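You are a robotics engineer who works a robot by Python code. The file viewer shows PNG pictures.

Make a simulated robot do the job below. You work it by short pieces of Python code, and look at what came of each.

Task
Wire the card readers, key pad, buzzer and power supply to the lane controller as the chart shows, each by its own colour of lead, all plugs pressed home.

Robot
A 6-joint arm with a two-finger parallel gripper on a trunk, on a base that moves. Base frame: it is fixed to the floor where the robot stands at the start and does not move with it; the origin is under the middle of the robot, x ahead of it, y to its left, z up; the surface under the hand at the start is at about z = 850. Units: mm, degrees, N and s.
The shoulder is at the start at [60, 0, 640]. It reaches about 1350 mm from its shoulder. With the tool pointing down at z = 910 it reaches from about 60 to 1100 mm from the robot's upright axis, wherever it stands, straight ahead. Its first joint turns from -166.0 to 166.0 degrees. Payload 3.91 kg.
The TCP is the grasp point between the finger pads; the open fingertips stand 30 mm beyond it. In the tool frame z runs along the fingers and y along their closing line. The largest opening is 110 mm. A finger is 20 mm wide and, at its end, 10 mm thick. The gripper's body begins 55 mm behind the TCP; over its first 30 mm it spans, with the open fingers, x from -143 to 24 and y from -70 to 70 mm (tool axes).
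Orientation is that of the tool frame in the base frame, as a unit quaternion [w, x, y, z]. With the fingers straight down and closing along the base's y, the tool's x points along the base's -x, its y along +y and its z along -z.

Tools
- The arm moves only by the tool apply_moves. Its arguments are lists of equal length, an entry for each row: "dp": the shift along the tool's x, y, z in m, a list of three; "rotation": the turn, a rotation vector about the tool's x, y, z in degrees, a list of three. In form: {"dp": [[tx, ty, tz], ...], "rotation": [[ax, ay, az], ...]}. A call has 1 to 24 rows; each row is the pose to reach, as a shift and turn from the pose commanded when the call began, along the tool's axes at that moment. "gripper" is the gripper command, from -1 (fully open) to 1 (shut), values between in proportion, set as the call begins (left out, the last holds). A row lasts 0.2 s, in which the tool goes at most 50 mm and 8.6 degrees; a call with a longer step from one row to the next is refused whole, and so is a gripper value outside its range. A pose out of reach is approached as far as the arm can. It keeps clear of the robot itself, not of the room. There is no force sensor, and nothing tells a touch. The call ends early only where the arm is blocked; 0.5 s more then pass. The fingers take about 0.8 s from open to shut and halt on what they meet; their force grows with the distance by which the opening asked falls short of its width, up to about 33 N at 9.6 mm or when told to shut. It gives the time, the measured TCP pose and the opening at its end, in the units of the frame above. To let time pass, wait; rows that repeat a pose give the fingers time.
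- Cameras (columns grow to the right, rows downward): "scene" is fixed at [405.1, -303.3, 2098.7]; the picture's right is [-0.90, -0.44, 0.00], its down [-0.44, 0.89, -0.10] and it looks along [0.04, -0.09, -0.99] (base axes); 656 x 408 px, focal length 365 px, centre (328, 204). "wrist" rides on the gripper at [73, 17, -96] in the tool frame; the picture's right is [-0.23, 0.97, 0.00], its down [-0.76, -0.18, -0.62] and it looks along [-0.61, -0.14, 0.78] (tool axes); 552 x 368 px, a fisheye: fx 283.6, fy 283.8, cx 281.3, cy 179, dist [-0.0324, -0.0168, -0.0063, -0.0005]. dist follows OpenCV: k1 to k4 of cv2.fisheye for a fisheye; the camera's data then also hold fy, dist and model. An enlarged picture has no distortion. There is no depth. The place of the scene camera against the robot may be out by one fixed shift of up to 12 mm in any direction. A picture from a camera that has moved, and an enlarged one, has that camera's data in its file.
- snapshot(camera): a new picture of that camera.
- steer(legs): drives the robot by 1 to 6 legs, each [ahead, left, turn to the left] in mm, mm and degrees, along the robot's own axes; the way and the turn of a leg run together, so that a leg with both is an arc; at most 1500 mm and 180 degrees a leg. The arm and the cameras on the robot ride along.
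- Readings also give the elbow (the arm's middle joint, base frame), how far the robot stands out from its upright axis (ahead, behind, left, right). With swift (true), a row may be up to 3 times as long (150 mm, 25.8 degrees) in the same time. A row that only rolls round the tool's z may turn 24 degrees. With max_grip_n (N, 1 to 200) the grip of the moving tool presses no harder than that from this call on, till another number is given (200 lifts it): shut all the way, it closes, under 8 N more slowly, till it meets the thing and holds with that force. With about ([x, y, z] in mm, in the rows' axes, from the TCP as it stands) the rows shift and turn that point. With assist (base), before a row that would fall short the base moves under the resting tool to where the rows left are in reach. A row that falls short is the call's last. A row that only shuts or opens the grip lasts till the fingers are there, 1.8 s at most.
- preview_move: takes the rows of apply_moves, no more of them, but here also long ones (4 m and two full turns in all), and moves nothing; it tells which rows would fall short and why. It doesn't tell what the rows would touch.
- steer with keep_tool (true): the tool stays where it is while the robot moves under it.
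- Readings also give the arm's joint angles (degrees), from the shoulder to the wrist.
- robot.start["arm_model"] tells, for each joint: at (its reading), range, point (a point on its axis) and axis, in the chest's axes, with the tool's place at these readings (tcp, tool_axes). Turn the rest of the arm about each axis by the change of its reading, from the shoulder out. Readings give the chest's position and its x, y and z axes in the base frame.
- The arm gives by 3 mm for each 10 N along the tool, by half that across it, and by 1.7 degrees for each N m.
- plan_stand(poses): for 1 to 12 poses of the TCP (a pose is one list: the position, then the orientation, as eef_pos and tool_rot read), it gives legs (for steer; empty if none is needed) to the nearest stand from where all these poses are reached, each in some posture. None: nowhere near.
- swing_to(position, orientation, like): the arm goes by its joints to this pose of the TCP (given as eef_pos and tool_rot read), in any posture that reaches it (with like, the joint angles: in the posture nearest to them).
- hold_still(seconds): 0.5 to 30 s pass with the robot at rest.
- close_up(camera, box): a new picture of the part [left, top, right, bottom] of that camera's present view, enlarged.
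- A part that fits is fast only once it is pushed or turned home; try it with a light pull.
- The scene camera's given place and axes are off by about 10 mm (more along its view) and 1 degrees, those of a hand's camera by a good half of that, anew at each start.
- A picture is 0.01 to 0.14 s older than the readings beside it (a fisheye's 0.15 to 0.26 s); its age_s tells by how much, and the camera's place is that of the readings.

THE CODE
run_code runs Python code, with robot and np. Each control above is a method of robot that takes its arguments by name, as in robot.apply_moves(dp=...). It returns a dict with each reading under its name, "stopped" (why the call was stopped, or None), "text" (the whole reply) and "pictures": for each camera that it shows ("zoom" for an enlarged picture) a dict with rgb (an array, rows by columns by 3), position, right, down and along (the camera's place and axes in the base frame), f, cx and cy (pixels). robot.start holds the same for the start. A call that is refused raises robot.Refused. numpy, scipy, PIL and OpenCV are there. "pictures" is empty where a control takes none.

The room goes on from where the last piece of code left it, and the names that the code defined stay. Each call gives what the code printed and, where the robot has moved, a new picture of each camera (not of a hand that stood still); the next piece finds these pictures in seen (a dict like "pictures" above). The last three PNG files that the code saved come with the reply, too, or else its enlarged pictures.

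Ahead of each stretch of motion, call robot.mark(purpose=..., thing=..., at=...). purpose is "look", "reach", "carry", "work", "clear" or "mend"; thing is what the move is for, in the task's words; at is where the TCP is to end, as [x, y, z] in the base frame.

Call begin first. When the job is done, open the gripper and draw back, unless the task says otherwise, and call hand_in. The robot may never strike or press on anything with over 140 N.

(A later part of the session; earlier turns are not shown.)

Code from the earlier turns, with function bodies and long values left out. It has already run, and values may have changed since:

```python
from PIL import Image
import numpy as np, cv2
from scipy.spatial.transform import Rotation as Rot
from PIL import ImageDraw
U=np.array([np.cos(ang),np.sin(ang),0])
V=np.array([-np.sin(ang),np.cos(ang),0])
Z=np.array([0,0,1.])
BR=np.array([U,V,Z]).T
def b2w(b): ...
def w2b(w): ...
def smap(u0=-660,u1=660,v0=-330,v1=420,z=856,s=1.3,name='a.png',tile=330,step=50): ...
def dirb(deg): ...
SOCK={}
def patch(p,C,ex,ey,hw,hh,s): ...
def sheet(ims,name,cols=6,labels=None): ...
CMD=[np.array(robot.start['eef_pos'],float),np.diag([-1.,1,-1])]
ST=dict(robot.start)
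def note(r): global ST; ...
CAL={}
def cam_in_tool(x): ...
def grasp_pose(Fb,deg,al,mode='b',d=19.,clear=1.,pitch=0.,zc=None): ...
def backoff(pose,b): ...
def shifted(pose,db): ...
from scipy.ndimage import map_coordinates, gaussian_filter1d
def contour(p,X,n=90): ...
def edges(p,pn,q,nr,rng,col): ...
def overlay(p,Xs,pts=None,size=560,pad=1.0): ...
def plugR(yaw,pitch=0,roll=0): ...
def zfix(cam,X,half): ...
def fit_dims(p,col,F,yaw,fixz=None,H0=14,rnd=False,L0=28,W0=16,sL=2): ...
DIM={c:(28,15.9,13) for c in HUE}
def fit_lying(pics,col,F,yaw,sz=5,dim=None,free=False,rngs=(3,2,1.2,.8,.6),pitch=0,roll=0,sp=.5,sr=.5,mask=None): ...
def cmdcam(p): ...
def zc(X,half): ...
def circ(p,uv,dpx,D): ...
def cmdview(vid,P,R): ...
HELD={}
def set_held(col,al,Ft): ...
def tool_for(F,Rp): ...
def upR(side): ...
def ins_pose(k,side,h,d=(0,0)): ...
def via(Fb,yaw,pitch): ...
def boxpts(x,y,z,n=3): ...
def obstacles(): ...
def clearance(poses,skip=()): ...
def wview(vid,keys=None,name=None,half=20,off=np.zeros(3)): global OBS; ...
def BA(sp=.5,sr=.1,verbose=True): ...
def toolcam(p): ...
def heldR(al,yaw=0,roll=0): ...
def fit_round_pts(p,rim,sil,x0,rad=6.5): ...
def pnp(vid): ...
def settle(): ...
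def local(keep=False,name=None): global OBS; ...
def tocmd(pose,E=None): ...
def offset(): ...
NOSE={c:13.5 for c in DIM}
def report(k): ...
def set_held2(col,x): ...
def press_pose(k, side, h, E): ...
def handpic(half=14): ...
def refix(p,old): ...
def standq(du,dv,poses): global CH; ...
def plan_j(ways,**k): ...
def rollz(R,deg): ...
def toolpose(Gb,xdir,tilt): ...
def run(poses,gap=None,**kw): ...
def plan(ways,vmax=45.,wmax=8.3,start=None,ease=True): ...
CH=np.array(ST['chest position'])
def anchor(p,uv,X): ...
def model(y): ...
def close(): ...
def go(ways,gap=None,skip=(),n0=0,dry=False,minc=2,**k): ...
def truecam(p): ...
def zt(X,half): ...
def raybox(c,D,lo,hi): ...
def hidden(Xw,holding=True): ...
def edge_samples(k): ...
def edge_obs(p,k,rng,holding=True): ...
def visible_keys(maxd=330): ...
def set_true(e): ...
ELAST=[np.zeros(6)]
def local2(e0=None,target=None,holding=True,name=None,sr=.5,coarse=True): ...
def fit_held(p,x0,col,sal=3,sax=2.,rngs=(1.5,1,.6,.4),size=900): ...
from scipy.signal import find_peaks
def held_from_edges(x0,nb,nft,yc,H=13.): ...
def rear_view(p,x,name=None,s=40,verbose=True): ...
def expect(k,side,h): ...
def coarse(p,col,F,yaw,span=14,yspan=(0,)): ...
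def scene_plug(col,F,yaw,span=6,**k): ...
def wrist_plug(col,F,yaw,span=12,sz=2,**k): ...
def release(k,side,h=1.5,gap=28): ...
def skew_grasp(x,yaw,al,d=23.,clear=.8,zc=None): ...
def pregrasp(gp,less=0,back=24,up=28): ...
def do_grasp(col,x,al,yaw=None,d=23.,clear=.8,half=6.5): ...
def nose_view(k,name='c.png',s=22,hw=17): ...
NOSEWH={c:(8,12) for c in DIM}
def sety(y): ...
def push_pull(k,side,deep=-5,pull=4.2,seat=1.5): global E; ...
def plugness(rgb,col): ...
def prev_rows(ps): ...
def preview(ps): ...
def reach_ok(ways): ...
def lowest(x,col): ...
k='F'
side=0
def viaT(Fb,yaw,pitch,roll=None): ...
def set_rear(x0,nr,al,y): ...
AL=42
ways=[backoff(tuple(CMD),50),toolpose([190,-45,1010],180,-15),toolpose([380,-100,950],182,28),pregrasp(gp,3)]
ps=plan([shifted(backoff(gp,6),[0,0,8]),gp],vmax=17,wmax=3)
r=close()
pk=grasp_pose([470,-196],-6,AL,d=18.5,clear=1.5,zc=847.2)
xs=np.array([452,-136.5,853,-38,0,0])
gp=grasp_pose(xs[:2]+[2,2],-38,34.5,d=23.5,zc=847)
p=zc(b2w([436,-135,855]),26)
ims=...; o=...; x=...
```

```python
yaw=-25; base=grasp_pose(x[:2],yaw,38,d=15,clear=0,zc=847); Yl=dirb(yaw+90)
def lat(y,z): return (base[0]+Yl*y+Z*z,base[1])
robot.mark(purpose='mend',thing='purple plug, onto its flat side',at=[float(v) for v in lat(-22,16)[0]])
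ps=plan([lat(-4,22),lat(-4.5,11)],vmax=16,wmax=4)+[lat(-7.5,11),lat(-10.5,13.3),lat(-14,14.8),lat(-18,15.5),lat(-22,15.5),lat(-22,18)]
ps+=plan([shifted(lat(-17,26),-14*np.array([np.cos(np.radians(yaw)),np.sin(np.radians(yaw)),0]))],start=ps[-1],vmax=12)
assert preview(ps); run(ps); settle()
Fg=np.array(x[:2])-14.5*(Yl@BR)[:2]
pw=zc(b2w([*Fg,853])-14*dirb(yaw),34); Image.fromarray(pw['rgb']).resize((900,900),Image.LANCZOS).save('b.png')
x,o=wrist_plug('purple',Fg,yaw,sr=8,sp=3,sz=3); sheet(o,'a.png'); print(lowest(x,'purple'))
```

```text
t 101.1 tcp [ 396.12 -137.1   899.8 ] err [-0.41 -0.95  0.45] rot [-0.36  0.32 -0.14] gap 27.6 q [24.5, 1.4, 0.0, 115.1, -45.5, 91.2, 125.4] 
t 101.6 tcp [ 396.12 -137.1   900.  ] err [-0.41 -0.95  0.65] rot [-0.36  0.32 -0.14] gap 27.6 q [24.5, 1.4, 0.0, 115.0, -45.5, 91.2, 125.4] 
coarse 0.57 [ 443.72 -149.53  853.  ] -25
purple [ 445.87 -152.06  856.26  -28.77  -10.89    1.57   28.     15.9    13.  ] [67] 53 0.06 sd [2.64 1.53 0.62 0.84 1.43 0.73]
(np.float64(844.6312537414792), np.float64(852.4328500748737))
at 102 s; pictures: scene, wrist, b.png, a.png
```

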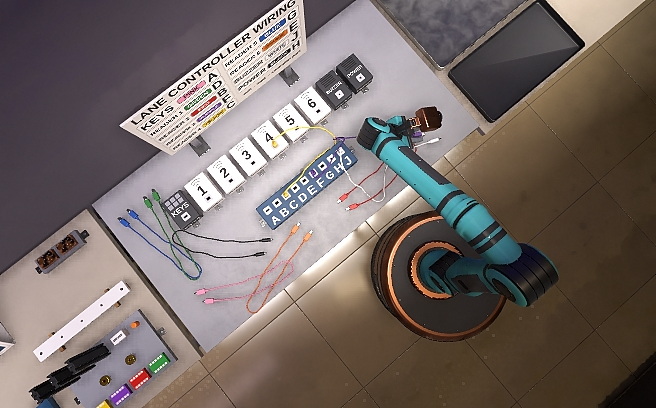

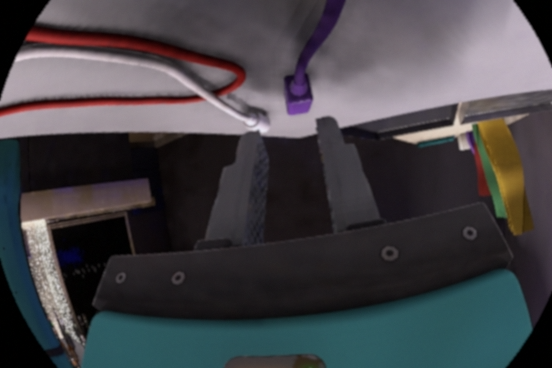

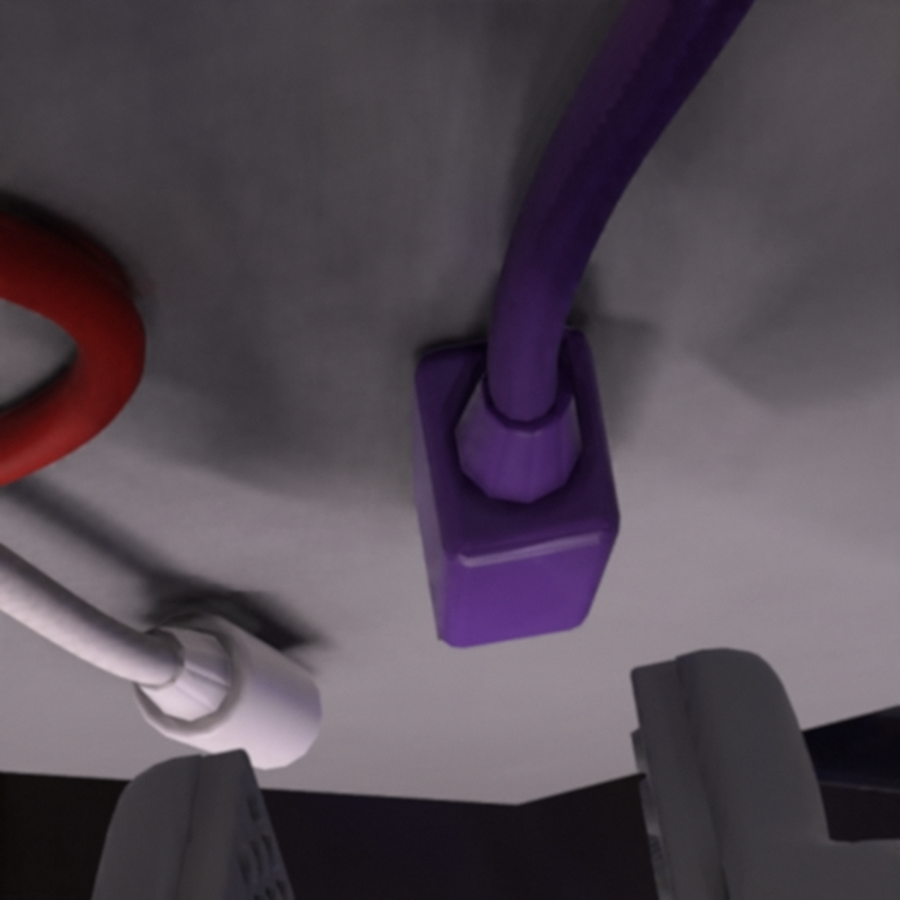

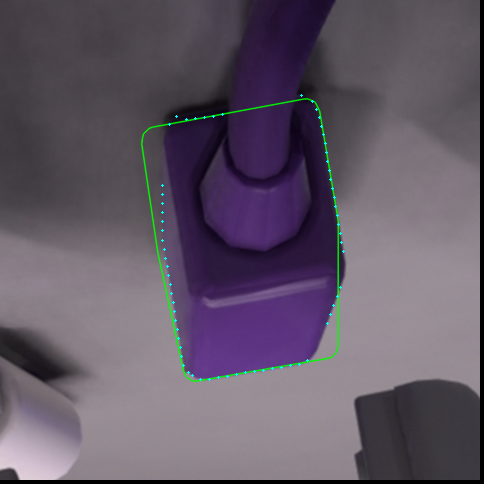

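```python
p=zc(b2w([434,-146,855]),26)
x,o=fit_lying([p],'purple',[446,-152,855],-30,roll=90,sr=8,sp=2,sz=2,rngs=(4,3,2,1.2,.8,.6)); zt_=lowest(x,'purple')[0]; print(zt_); sheet(o,'a.png')
yaw=x[3]; base=grasp_pose(x[:2],yaw,38,d=15,clear=0,zc=x[2]-8); Yl=dirb(yaw+90)
robot.mark(purpose='mend',thing='purple plug, onto its flat side',at=[float(v) for v in lat(22,17)[0]])
ps=plan([lat(4.5,21),lat(5,12.3)],vmax=14,wmax=4)+[lat(7.3,12.3),lat(9.5,13.8),lat(12.5,15.2),lat(16,16),lat(20,16),lat(24,15)]
ps+=plan([shifted(lat(17,26),-14*np.array([np.cos(np.radians(yaw)),np.sin(np.radians(yaw)),0]))],start=ps[-1],vmax=12)
assert abs(zt_-847)<1.5 and preview(ps); run(ps); settle()
Fg=np.array(x[:2])+14.5*(Yl@BR)[:2]
pw=zc(b2w([*Fg,853])-14*dirb(yaw),34); Image.fromarray(pw['rgb']).resize((900,900),Image.LANCZOS).save('b.png')
x,o=wrist_plug('purple',Fg,yaw,sr=8,sp=3,sz=3); sheet(o,'c.png'); print(lowest(x,'purple'))
```

```text
purple [ 439.59 -150.26  855.77  -33.73   -0.4    90.57   28.     15.9    13.  ] [82] 76 0.03 sd [1.08 0.62 0.26 0.36 0.62 0.53]
847.5836087743564
t 104.7 tcp [ 409.23 -112.74  902.  ] err [-1.15 -2.43  1.88] rot [-0.41  0.31  0.1 ] gap 27.6 q [26.9, 5.7, 0.0, 110.0, -42.5, 95.6, 128.7] 
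t 105.2 tcp [ 409.14 -112.78  902.1 ] err [-1.24 -2.47  1.98] rot [-0.41  0.31  0.1 ] gap 27.6 q [26.9, 5.7, 0.0, 110.0, -42.5, 95.6, 128.6] 
coarse 0.52 [ 457.65 -146.2   853.  ] -33.730143187155164
purple [ 453.27 -142.07  855.05  -31.24   -3.43    0.71   28.     15.9    13.  ] [65] 50 0.06 sd [1.54 1.1  0.42 0.6  0.96 0.78]
(np.float64(846.8808679991315), np.float64(849.7039445796532))
at 105 s; pictures: scene, wrist, a.png, b.png, c.png
```

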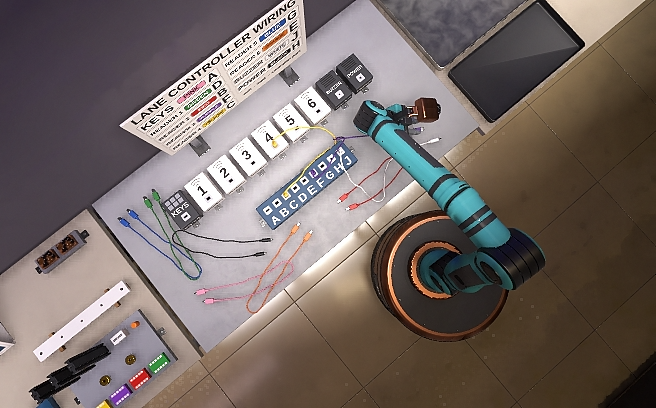

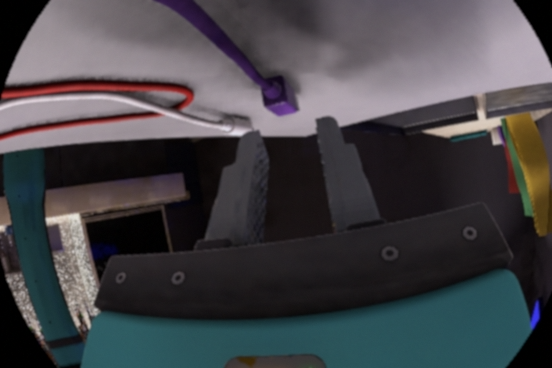

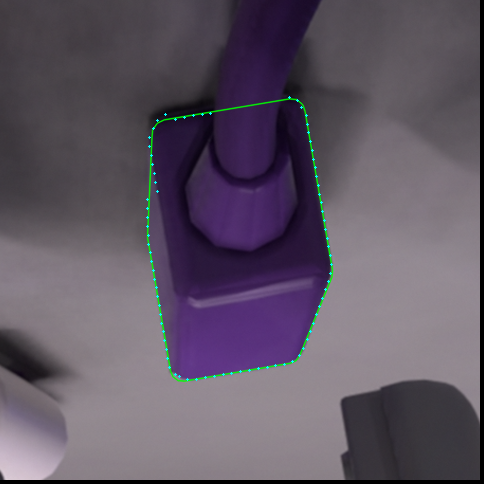

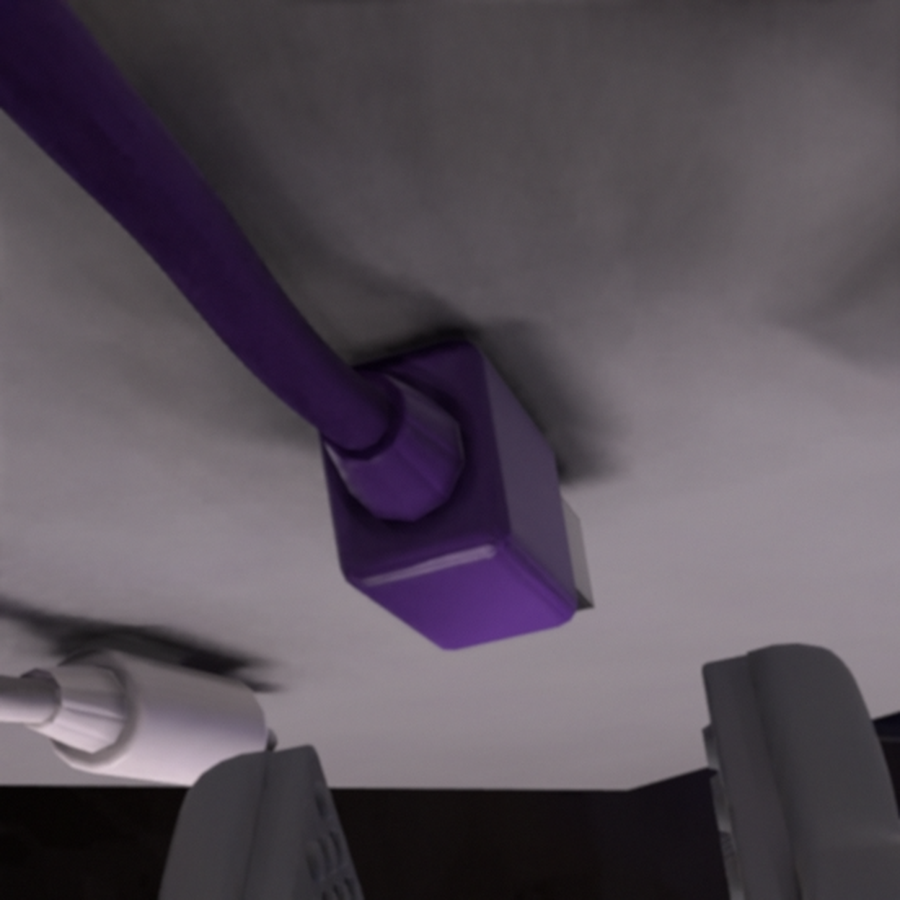

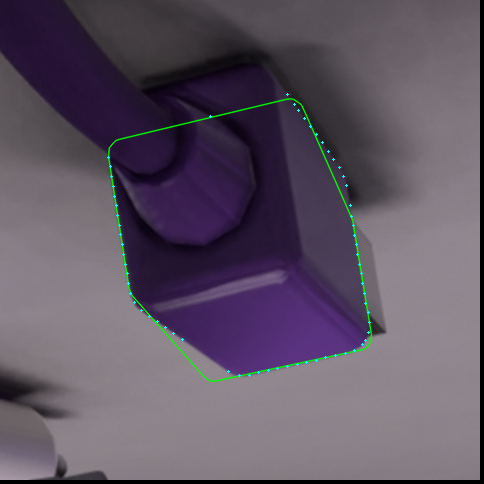

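```python
p=zc(b2w([440,-134,855]),26)
x,o=fit_lying([p],'purple',[451,-140,855.5],-26,roll=90,sr=8,sp=2,sz=2,rngs=(4,3,2,1.2,.8,.6)); print(lowest(x,'purple')); sheet(o,'b.png')
assert abs(x[2]-855.4)<1.5
robot.mark(purpose='reach',thing='purple lead, second plug',at=[float(v) for v in skew_grasp(x,x[3],34.5)[0]])
do_grasp('purple',x,34.5,half=8,d=22)
DIM['purple']=(28,13,15.9); NOSEWH['purple']=(12,8)
x0=HELD['x'].copy(); rear_view(handpic(16),x0,'a.png',30);
```

```text
purple [ 447.37 -135.8   855.39  -26.83   -0.5    91.28   28.     15.9    13.  ] [82] 77 0.06 sd [0.81 0.58 0.22 0.37 0.51 0.65]
(np.float64(847.0914810450302), np.float64(851.3589689642519))
clear [(2.6, ('finger', 'table'), 4), (6.5, ('cam', 'table'), 4)]
t 106.5 tcp [ 409.08 -118.29  875.6 ] err [-1.66 -1.02  2.18] rot [-0.53  0.16 -0.27] gap 27.7 q [25.3, 5.3, 0.0, 114.5, -47.7, 91.9, 128.3] 
t 107.1 tcp [ 409.76 -119.08  875.  ] err [-0.98 -1.81  1.58] rot [-0.25  0.01 -0.1 ] gap 12.0 q [25.3, 5.3, 0.0, 114.6, -48.1, 91.6, 128.5] 
F [-8.89 -0.4  43.71]
n edges at y -5.5 -3 : 8.42(7) 8.22(7) 7.78(5) 7.28(10)
n edges at y 3 5.5 : 8.58(24) 7.35(11) 6.98(16) 6.55(4) -8.48(8) -8.75(7)
y edges at n -5 -3 : 6.85(12) 7.18(23)
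y edges at n 2 5 : -7.68(4) -7.32(2) -7.02(2) -6.72(7)
at 107 s; pictures: scene, wrist, b.png, a.png
```

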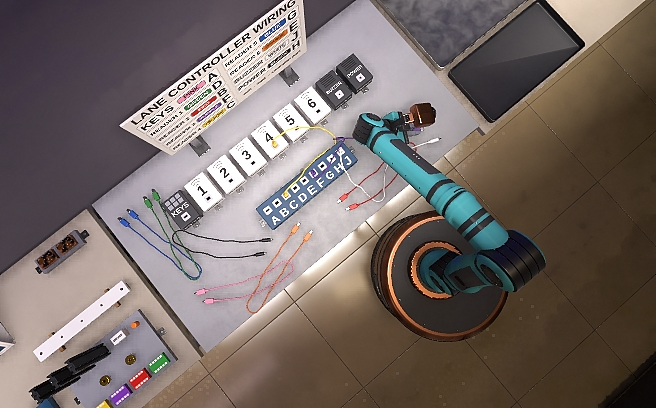

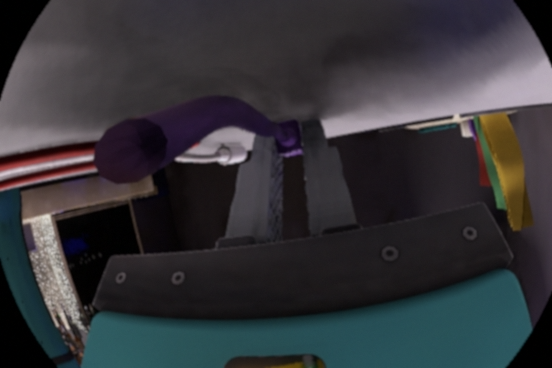

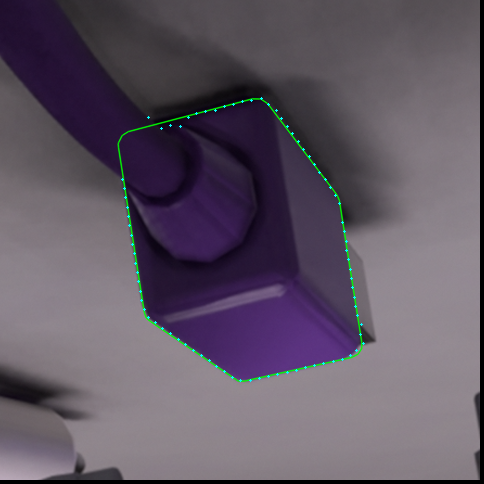

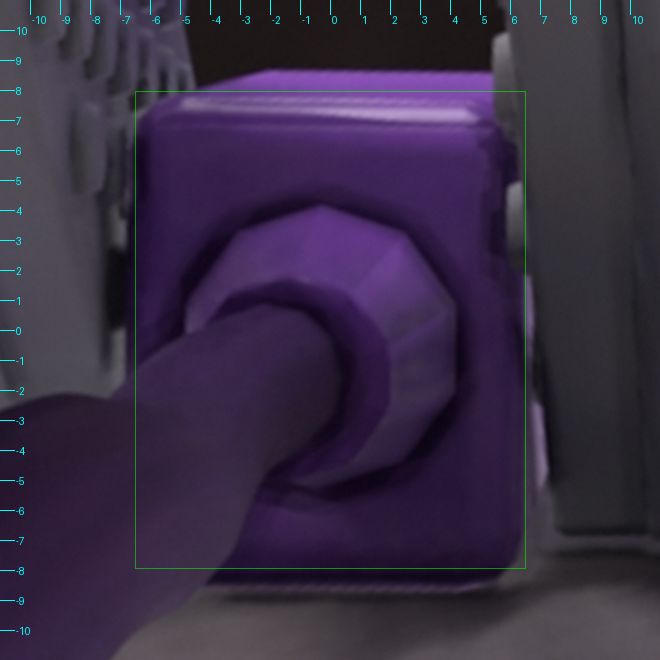

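```python
k='3'; side=-90
robot.mark(purpose='carry',thing='purple lead to reader 3',at=[float(v) for v in ins_pose(k,side,0)[0]])
go([via([445,-128,890],-28,15),via([425,-20,955],-45,42),via([400,65,985],-62,62)],n0=2)
def drive(du,dv=0,keep=False):
    global CH
    d=U*du+V*dv; b0=np.array(ST['robot x, y, heading'])
    r=robot.steer(legs=[[float(d[0]),float(d[1]),0]],**(dict(keep_tool=True) if keep else {})); b1=np.array(r['robot x, y, heading'])
    print('base',b1,w2b([*b1[:2],0]),r['stopped'])
    if not keep:
        dR=Rot.from_rotvec(Z*np.radians(b1[2]-b0[2])).as_matrix()
        CMD[0]=np.r_[b1[:2],0]+dR@(CMD[0]-np.r_[b0[:2],0]); CMD[1]=dR@CMD[1]
    note(r); CH=np.array(r['chest position']); return r
r=drive(-490)
```

```text
qmin [ 26.   2.   0.  81. -45.  82. 119.   0.] qmax [ 37.  11.   0. 113.   4.  90. 138.   0.] maxstep [2. 2. 0. 6. 7. 3. 5. 0.]
clear []
rows 10
t 109.8 tcp [ 400.01   66.58 1029.7 ] err [ 1.48 -2.03  0.26] rot [-0.17  0.44 -0.12] gap 11.9 q [37.6, 10.7, 0.0, 81.7, 4.7, 82.8, 138.2] 
base [21.3 37.7  0. ] [-221.47 -695.98    0.  ] None
t 112.8 tcp [ -88.82   66.46 1029.4 ] err [ 2.41 -3.21 -0.04] rot [-0.28  0.4  -0.14] gap 11.9 q [37.6, 10.8, 0.0, 81.7, 4.7, 82.8, 138.1]
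at 113 s; pictures: scene, wrist
```

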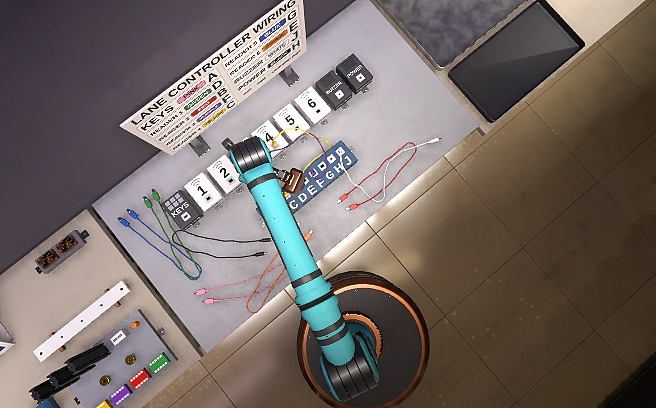

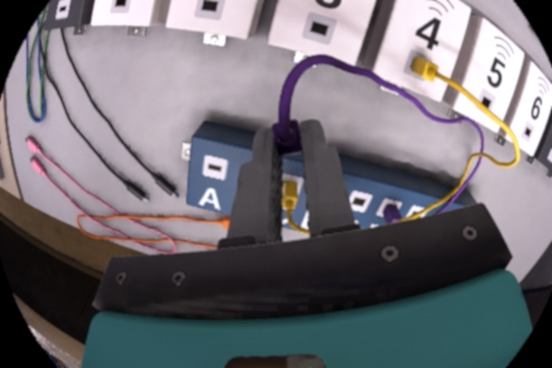

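```python
def tilt_pose(k,side,tiph,phi,dn=0):
    R=plugR(side,90-phi); tip=SOCK[k]+Z*tiph+dirb(side)*dn
    return tool_for(tip-R[:,0]*NOSE[HELD['col']],R)
CMD[0]=CMD[0]+BR@np.array([3,-1,-1.5])
Eg=(BR@np.array([-3,3,0]),np.eye(3))
go([tocmd(tilt_pose(k,side,35,17,8),Eg),tocmd(tilt_pose(k,side,9,14),Eg)],n0=0); settle(); local2(np.r_[Eg[0],0,0,0],k,name='b.png'); report(k)
ph=handpic(18); rear_view(ph,x0,'a.png',36);
```

```text
qmin [ 36.  12.   0.  81.   4.  59. 142.   0.] qmax [ 37.  13.   0.  89.   5.  82. 166.   0.] maxstep [0. 1. 0. 4. 1. 9. 7. 0.]
clear [(23.1, ('bulge', 'plugC'), 5)]
rows 6
t 114.6 tcp [-91.93 127.39 955.1 ] err [-2.19 -4.02  0.64] rot [-0.28  0.24 -0.3 ] gap 11.9 q [36.3, 11.8, 0.0, 89.2, 5.2, 59.0, 166.0] 
t 115.1 tcp [-91.79 127.56 954.6 ] err [-2.05 -3.85  0.14] rot [-0.28  0.24 -0.3 ] gap 11.9 q [36.3, 11.9, 0.0, 89.2, 5.3, 59.1, 165.9] 
true-cmd [-8.32  7.53 -1.58] rot [-0.43  0.72 -0.41] holes ['1', '2', '5'] edges {'1': (48, 0.13), '2': (48, 0.08), '3': (3, 0.01), '4': (18, 0.09), '5': (48, 0.06)} sd [0.18 0.1  0.06]
F-sock [-5.59  7.64 20.54] tip-sock [-5.78  4.28  7.47] tilt [ -0.8  -14.28] n -90.2
n edges at y -5.5 -3 : 8.62(3) 8.35(12) 8.04(5) 7.74(10)
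n edges at y 3 5.5 : 8.65(7) 7.71(11) -8.60(7) -10.51(13)
y edges at n -5 -3 : -9.93(2) -7.82(3) 6.93(6) 7.32(4) 10.21(4)
y edges at n 2 5 : -7.21(2) -6.88(3)
at 115 s; pictures: scene, wrist, b.png, a.png
```

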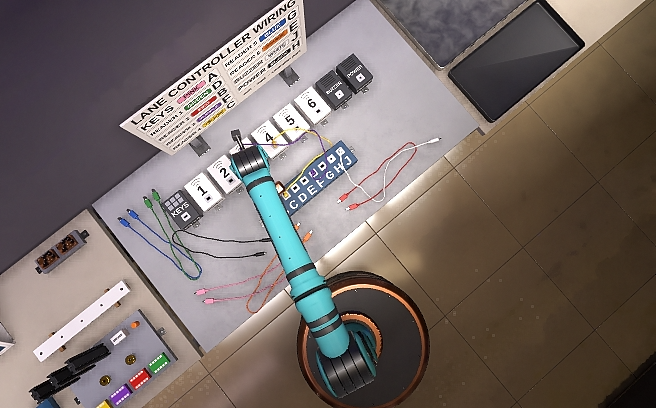

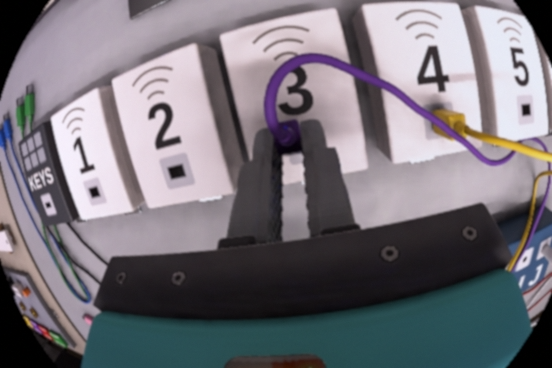

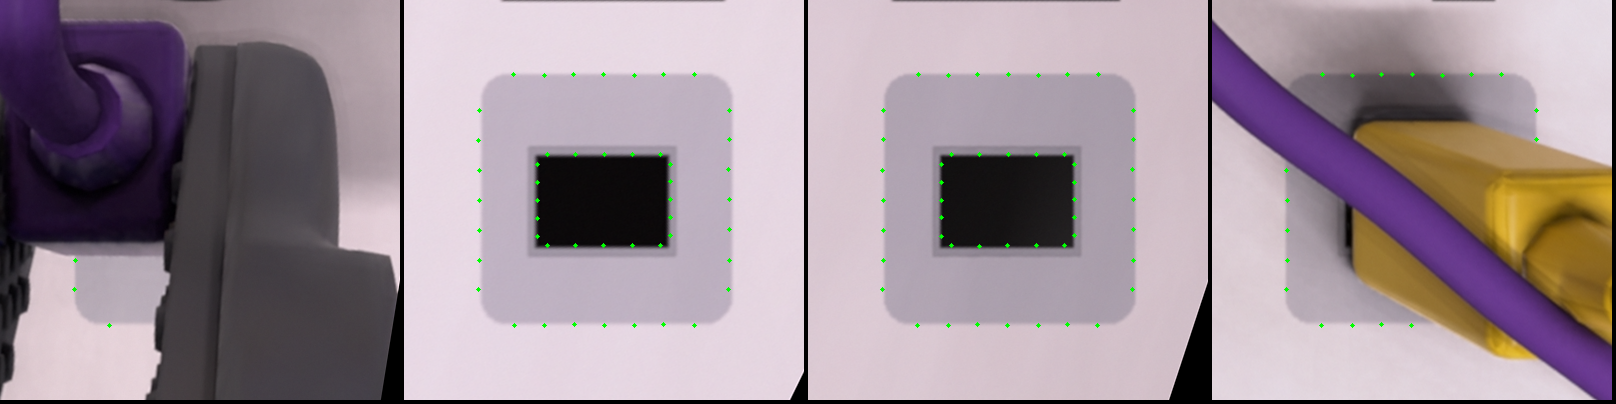

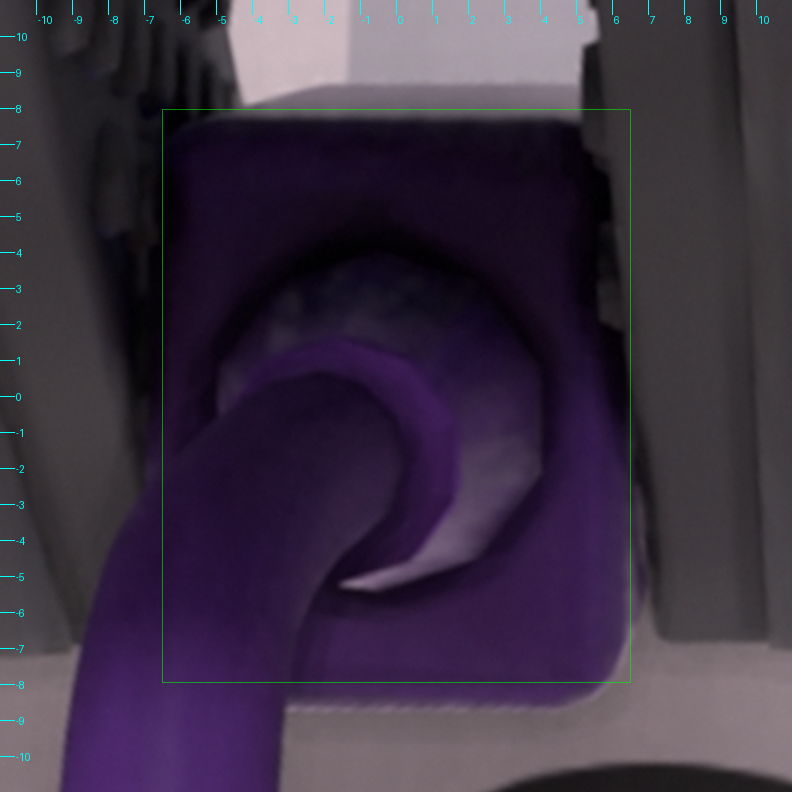

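```python
held_from_edges(x0,-8.5,8.62,0.05,H=16.1)
set_true(ELAST[0]); E=offset()
robot.mark(purpose='work',thing='purple plug into reader 3',at=[float(v) for v in ins_pose(k,side,0)[0]])
r=run([tocmd(tilt_pose(k,side,h,14,-.25*h),E) for h in (6,3.5,3)]); settle(); local2(target=k,coarse=False); report(k); nose_view(k)
```

```text
rear n -0.45 front n 0.06 alpha 35.64 F [-8.96 -0.35 43.67]
t 116.1 tcp [-85.82 123.76 950.1 ] err [-1.13 -2.9   0.3 ] rot [-0.71  0.48  0.  ] gap 11.9 q [36.8, 11.2, 0.0, 90.6, 5.4, 57.2, 164.7] 
t 116.7 tcp [-85.73 123.8  949.9 ] err [-1.04 -2.86  0.1 ] rot [-0.71  0.48  0.  ] gap 11.9 q [36.8, 11.2, 0.0, 90.7, 5.4, 57.2, 164.7] 
true-cmd [-8.49  7.1  -1.24] rot [-0.89  0.85 -0.23] holes [] edges {'1': (48, 0.13), '2': (48, 0.11), '3': (2, 0.08), '4': (16, 0.06), '5': (48, 0.06)} sd [0.18 0.1  0.04]
F-sock [-0.21  3.42 16.45] tip-sock [-0.23  0.05  3.37] tilt [ -0.08 -14.3 ] n -89.8
at 117 s; pictures: scene, wrist, c.png
```

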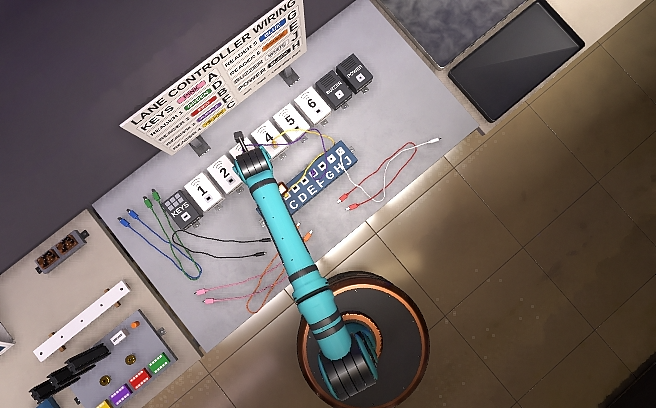

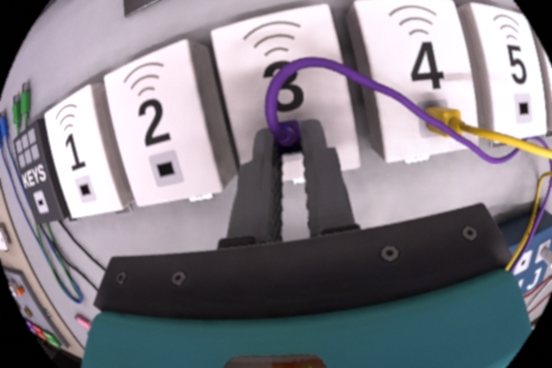

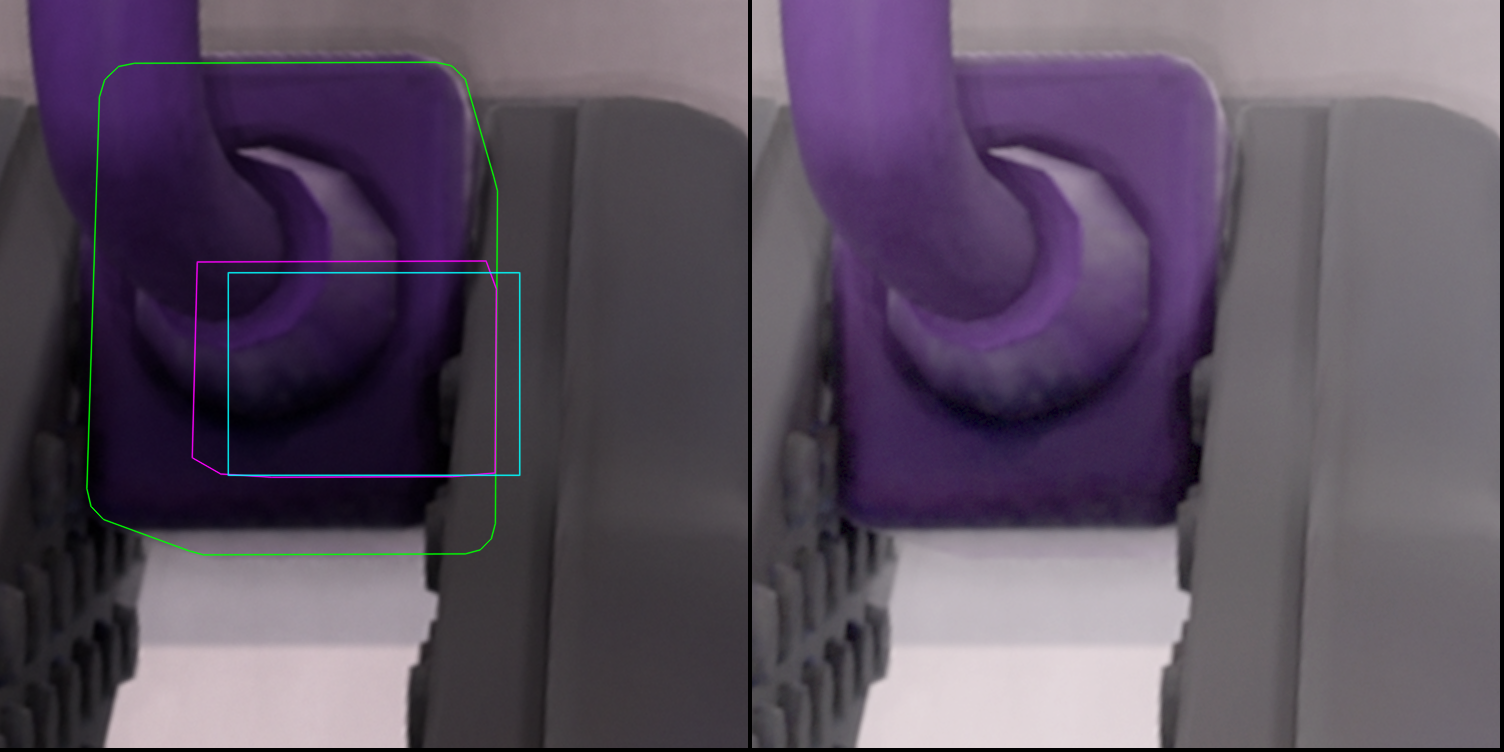

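```python
sety(-.55); E=offset()
r=run([tocmd(tilt_pose(k,side,h,14,dn),E) for h,dn in ((1.5,0),(0,0),(-2,.25),(-4.5,.85))]); settle(); local2(target=k,coarse=False); report(k)
rear_view(handpic(18),x0,'a.png',30);
```

```text
t 117.9 tcp [-87.14 122.3  944.3 ] err [-2.73 -3.01  2.42] rot [-1.21  0.25  0.11] gap 11.9 q [36.7, 11.2, 0.0, 91.5, 5.0, 56.2, 164.7] 
t 118.4 tcp [-87.1  122.21 944.3 ] err [-2.69 -3.1   2.42] rot [-1.07  0.15  0.21] gap 11.9 q [36.7, 11.2, 0.0, 91.5, 5.1, 56.1, 164.6] 
true-cmd [-8.82  7.36 -0.32] rot [-1.28  0.58  0.04] holes [] edges {'1': (48, 0.12), '2': (48, 0.11), '3': (3, 0.1), '4': (16, 0.04), '5': (48, 0.07)} sd [0.15 0.09 0.04]
F-sock [-0.23  2.53  9.53] tip-sock [-0.15 -0.82 -3.55] tilt [  0.33 -14.24] n -89.8
n edges at y -5.5 -3 : 8.18(6) 7.72(14)
n edges at y 3 5.5 : 8.68(16) 7.72(14) -8.55(5)
y edges at n -5 -3 : -9.88(4) -7.98(6) 7.02(7) 7.35(3) 10.22(4)
y edges at n 2 5 : -8.42(2) -7.02(3) -6.82(4)
at 118 s; pictures: scene, wrist, a.png
```

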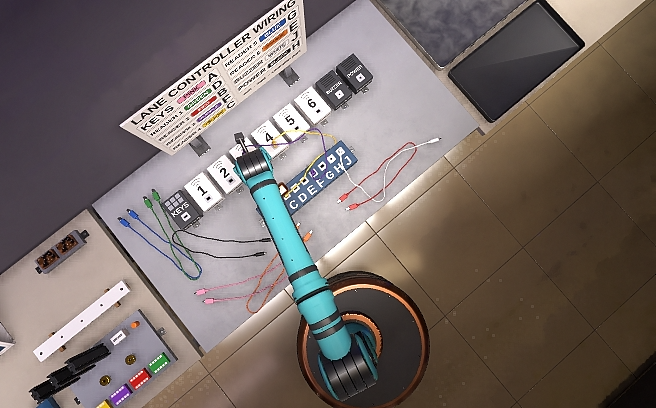

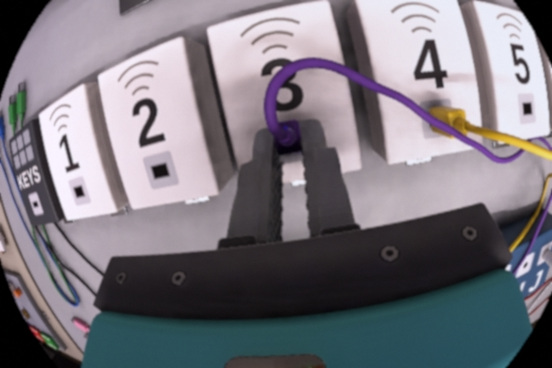

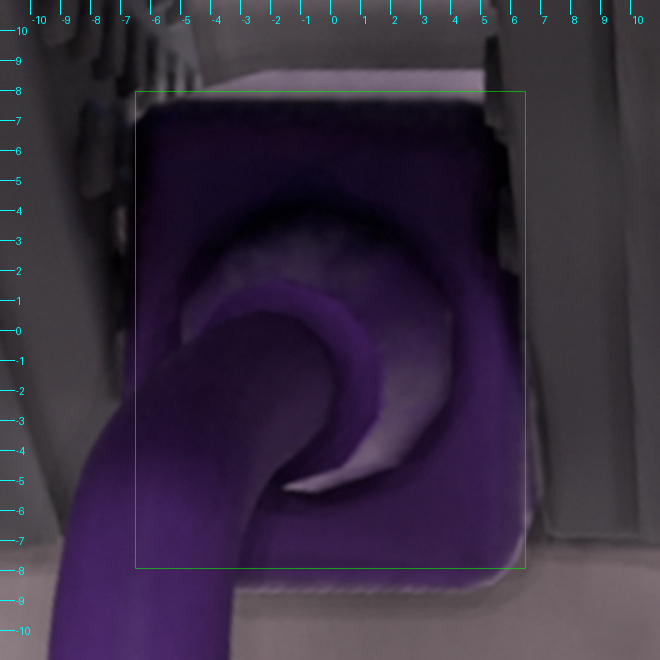

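```python
def pivot_rows(k,side,phi0,al1,depth0,depth1,E,n=6,Cn=8.5,Ca=0.):
    x_=HELD['x'].copy(); al0=x_[3]; R=heldR(al0); Cp=np.array([10,x_[1],30])+R[:,2]*Cn+R[:,0]*Ca; rel=(x_[:3]-Cp)@R; ps=[]
    for t in np.linspace(0,1,n+1)[1:]:
        al=al0+(al1-al0)*t; set_held2(HELD['col'],[*(Cp+heldR(al)@rel),al,0,0])
        ps.append(tocmd(tilt_pose(k,side,-(depth0+(depth1-depth0)*t),phi0*(1-t),.85*(1-t)),E))
    return ps
xpre=HELD['x'].copy()
ps=pivot_rows(k,side,14,18.5,4.7,7.5,E); clearance(ps+[ins_pose(k,side,0)]); assert preview(ps)
run([tuple(CMD)],gap=0,max_grip_n=9)
run(ps+[ps[-1]],gap=0,max_grip_n=9)
run([tuple(CMD)],gap=0,max_grip_n=200); settle(); local2(target=k,coarse=False); report(k)
x1=HELD['x'].copy(); print(x1); rear_view(handpic(18),x1,'a.png',36);
```

```text
clear [(7.1, ('bulge', 'plugC'), 0), (12.2, ('finger', 'dev3'), 6)]
t 119.2 tcp [-87.15 122.08 944.3 ] err [-2.74 -3.23  2.42] rot [-1.04  0.08 -0.06] gap 12.1 q [36.7, 11.1, 0.0, 91.6, 5.0, 55.9, 164.9] 
t 120.9 tcp [-86.11 116.08 942.2 ] err [-1.71 -2.64  1.95] rot [0.09 0.6  0.02] gap 12.5 q [36.8, 11.1, 0.0, 91.4, 4.7, 58.2, 165.1] 
t 121.4 tcp [-86.03 115.89 941.9 ] err [-1.63 -2.82  1.65] rot [-0.02  0.47  0.02] gap 11.8 q [36.8, 11.2, 0.0, 91.4, 4.8, 58.3, 165.0] 
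t 121.9 tcp [-85.94 115.94 941.9 ] err [-1.54 -2.78  1.65] rot [-0.02  0.47  0.02] gap 11.8 q [36.8, 11.2, 0.0, 91.4, 4.8, 58.3, 165.0] 
true-cmd [-8.94  7.64 -0.67] rot [-0.24  0.94 -0.18] holes [] edges {'1': (48, 0.12), '2': (48, 0.11), '3': (5, 0.05), '4': (16, 0.07), '5': (48, 0.04)} sd [0.12 0.08 0.03]
F-sock [-0.47  0.77  6.53] tip-sock [-0.49  0.92 -6.97] tilt [-0.09  0.65] n -90.0
[-2.94 -0.55 46.39 18.5   0.    0.  ]
n edges at y -5.5 -3 : 8.18(3) 7.10(13)
n edges at y 3 5.5 : 8.07(3) 7.15(9) -9.54(10) -10.93(4)
y edges at n -5 -3 : -9.74(8) 7.12(9) 7.46(3) 10.35(3)
y edges at n 2 5 : -9.01(2)
at 122 s; pictures: scene, wrist, a.png
```

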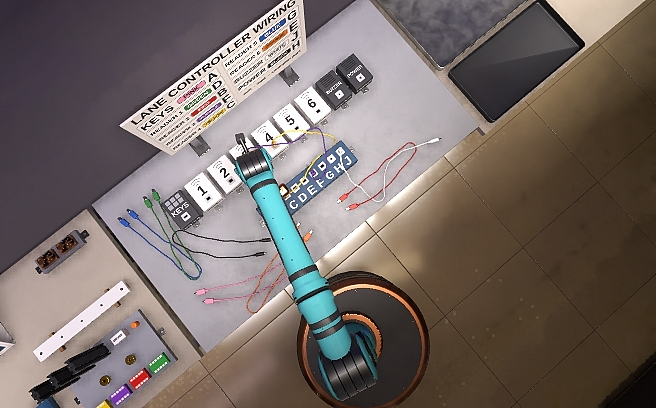

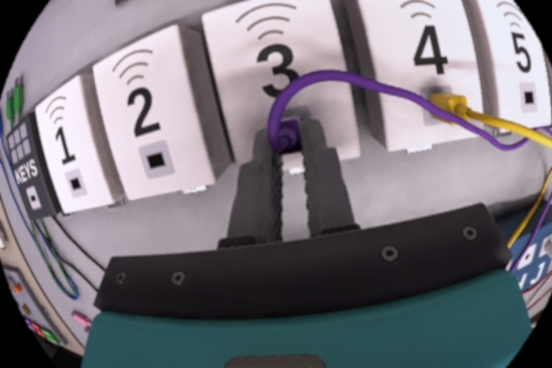

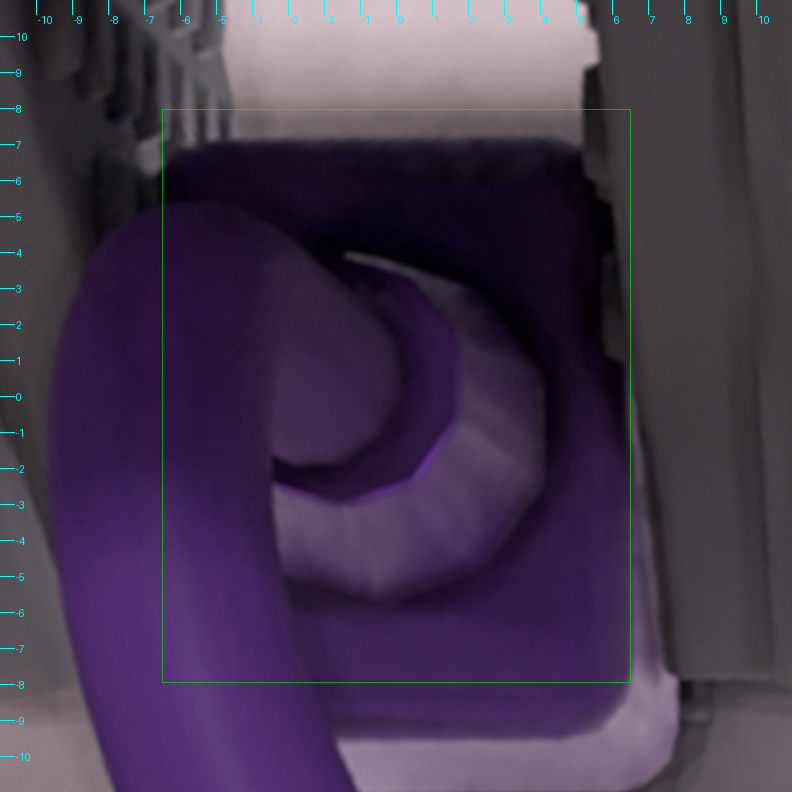

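```python
def held_from3(x0,ntop,nbot,nfront,front_is_top,Happ,H,yc=None):
    """rear edges ntop,nbot and one front edge as seen in the rear plane of x0; Happ: the apparent height that means 'no depth shift'"""
    x0=np.array(x0,float); R=heldR(*x0[3:6]); C=x0[:3]-R[:,0]*26.8; c=(cam_in_tool(CAL['x'])[0]-C)@R; D=-c[0]
    s=Happ/(ntop-nbot); Dr=D*s; nr=c[2]+((ntop+nbot)/2-c[2])*s
    nf=c[2]+(nfront-c[2])*(Dr+25.6)/D+(-H/2 if front_is_top else H/2); da=np.arctan2(nf-nr,25.6)
    Cn=C+R[:,0]*(Dr-D)+R[:,2]*nr; al=x0[3]+np.degrees(da); F=Cn+heldR(al)[:,0]*26.8
    if yc is not None: F[1]=yc
    print('cam',c,'depth shift',round(Dr-D,2),'rear n',round(nr,2),'front n',round(nf,2),'alpha',round(al,2),'F',F)
    set_held2(HELD['col'],[*F,al,0,0])
held_from3(x1,7.13,-9.54,-10.93,False,16.3,16.2); set_true(ELAST[0]); report(k)
clearance([ins_pose(k,side,0)])
a=patch(toolcam(handpic(22)),x1[:3]-heldR(x1[3])[:,0]*26.8,heldR(x1[3])[:,1],heldR(x1[3])[:,2],16,16,28); Image.fromarray((255*(a/255.)**.7).astype(np.uint8)).save('a.png')
```

```text
cam [-135.11   13.08  -27.92] depth shift -3.0 rear n -1.8 front n 0.01 alpha 22.55 F [-2.05 -0.55 43.45]
F-sock [-0.46  0.64  9.59] tip-sock [-0.49 -0.16 -3.88] tilt [-0.09 -3.39] n -90.0
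clear [(-0.4, ('bulge', 'plugC'), 0), (8.3, ('finger', 'dev3'), 0)]
at 122 s; pictures: a.png
```

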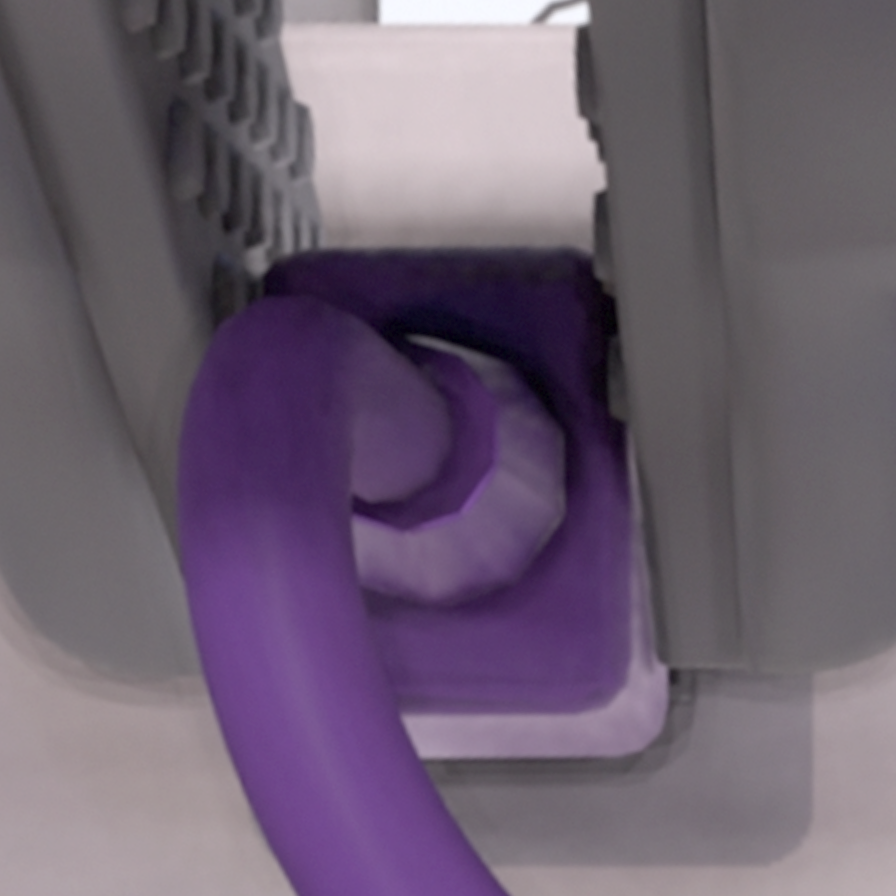

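```python
def pivot_rows(k,side,phi0,phi1,al1,depth0,depth1,E,n=4,Cn=8.5,Ca=0.,dn0=0.):
    x_=HELD['x'].copy(); al0=x_[3]; R=heldR(34.5); Cp=np.array([10,x_[1],30])+R[:,2]*Cn+R[:,0]*Ca; rel=(x_[:3]-Cp)@heldR(al0); ps=[]
    for t in np.linspace(0,1,n+1)[1:]:
        al=al0+(al1-al0)*t; set_held2(HELD['col'],[*(Cp+heldR(al)@rel),al,0,0])
        ps.append(tocmd(tilt_pose(k,side,-(depth0+(depth1-depth0)*t),phi0+(phi1-phi0)*t,dn0*(1-t)),E))
    return ps
E=(BR@np.array([-8.7,7.3,-1.1]),offset()[1])
ps=pivot_rows(k,side,3.4,-1.5,14,4.2,4.4,E); clearance(ps+[ins_pose(k,side,0)]); assert preview(ps)
run([tuple(CMD)],gap=0,max_grip_n=11)
run(ps+[ps[-1]],gap=0,max_grip_n=11)
run([tuple(CMD)],gap=0,max_grip_n=200); settle(); local2(target=k,coarse=False); report(k)
x1=HELD['x'].copy(); print(x1)
def rear_view(p,x,name=None,s=40,verbose=True,hw=11):
    p=toolcam(p); R=heldR(*x[3:6]); C=np.array(x[:3])-R[:,0]*26.8
    im=patch(p,C,R[:,1],R[:,2],hw,hw,s); f=im.astype(np.float32); n=im.shape[0]
    def peaks(prof,sign,lo):
        g=np.linalg.norm(gaussian_filter1d(prof,2,axis=0,order=1),axis=1); i,_=find_peaks(g,height=max(2.5,.15*g.max()))
        return ' '.join('%.2f(%d)'%(sign*((j+.5)/s-hw),g[j]) for j in i if abs((j+.5)/s-hw)>lo)
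    if verbose:
        for y0,y1 in ((-5.5,-3),(3,5.2)): print('n edges at y',y0,y1,':',peaks(np.median(f[:,int((hw+y0)*s):int((hw+y1)*s)],1),-1,4.5))
        for n0,n1 in ((-5,-3),(2,5)): print('y edges at n',n0,n1,':',peaks(np.median(f[int((hw-n1)*s):int((hw-n0)*s)],0),1,6.))
    im=Image.fromarray((255*(im/255.)**.8).astype(np.uint8)); d=ImageDraw.Draw(im,'RGBA')
    for a in range(1-hw,hw):
        d.line([((hw+a)*s,0),((hw+a)*s,14)],fill=(0,255,255,255)); d.text(((hw+a)*s+2,14),str(a),fill=(0,255,255,255))
        d.line([(0,(hw-a)*s),(14,(hw-a)*s)],fill=(0,255,255,255)); d.text((16,(hw-a)*s-5),str(a),fill=(0,255,255,255))
    W,H=DIM[HELD['col']][1:]
    if HELD['col'] in('white','black'): d.ellipse([(hw-W/2)*s,(hw-W/2)*s,(hw+W/2)*s,(hw+W/2)*s],outline=(0,255,0,140))
    else: d.rectangle([(hw-W/2)*s,(hw-H/2)*s,(hw+W/2)*s,(hw+H/2)*s],outline=(0,255,0,140))
    if name: im.save(name)
    return np.array(im)
rear_view(handpic(22),x1,'a.png',28,hw=16);
```

```text
clear [(9.9, ('finger', 'dev3'), 4), (15.4, ('bulge', 'plugC'), 0)]
t 122.4 tcp [-85.85 115.98 941.9 ] err [-1.45 -2.74  1.65] rot [-0.07  0.69  0.06] gap 12.3 q [36.8, 11.2, 0.0, 91.3, 4.9, 58.4, 165.0] 
t 123.7 tcp [-87.13 114.2  942.7 ] err [-2.59 -3.65  2.04] rot [0.4  0.71 0.08] gap 12.4 q [36.6, 12.0, 0.0, 89.8, 3.6, 62.1, 166.0] 
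t 124.2 tcp [-87.37 113.98 942.7 ] err [-2.82 -3.86  2.04] rot [ 0.39  0.25 -0.1 ] gap 11.6 q [36.5, 12.0, 0.0, 89.9, 3.2, 62.0, 166.2] 
t 124.7 tcp [-87.37 113.98 942.7 ] err [-2.82 -3.86  2.04] rot [ 0.39  0.25 -0.1 ] gap 11.6 q [36.5, 12.0, 0.0, 89.9, 3.2, 62.0, 166.2] 
true-cmd [-8.97  7.59 -0.52] rot [ 0.1   0.65 -0.29] holes [] edges {'1': (48, 0.12), '2': (48, 0.1), '3': (7, 0.05), '4': (17, 0.07), '5': (48, 0.06)} sd [0.13 0.07 0.04]
F-sock [-0.44 -0.03  9.69] tip-sock [-0.37  0.41 -3.8 ] tilt [0.3  1.84] n -90.1
[ 0.72 -0.55 44.   14.    0.    0.  ]
n edges at y -5.5 -3 : 11.55(10) 9.41(31)
n edges at y 3 5.2 : 13.16(10) 12.88(32) 11.55(12) 7.12(31) -9.27(7) -12.05(9)
y edges at n -5 -3 : -15.48(4) -9.20(5) -7.88(5) 6.66(5) 7.27(9) 7.73(3)
y edges at n 2 5 : -9.27(3) 6.38(8)
at 125 s; pictures: scene, wrist, a.png
```

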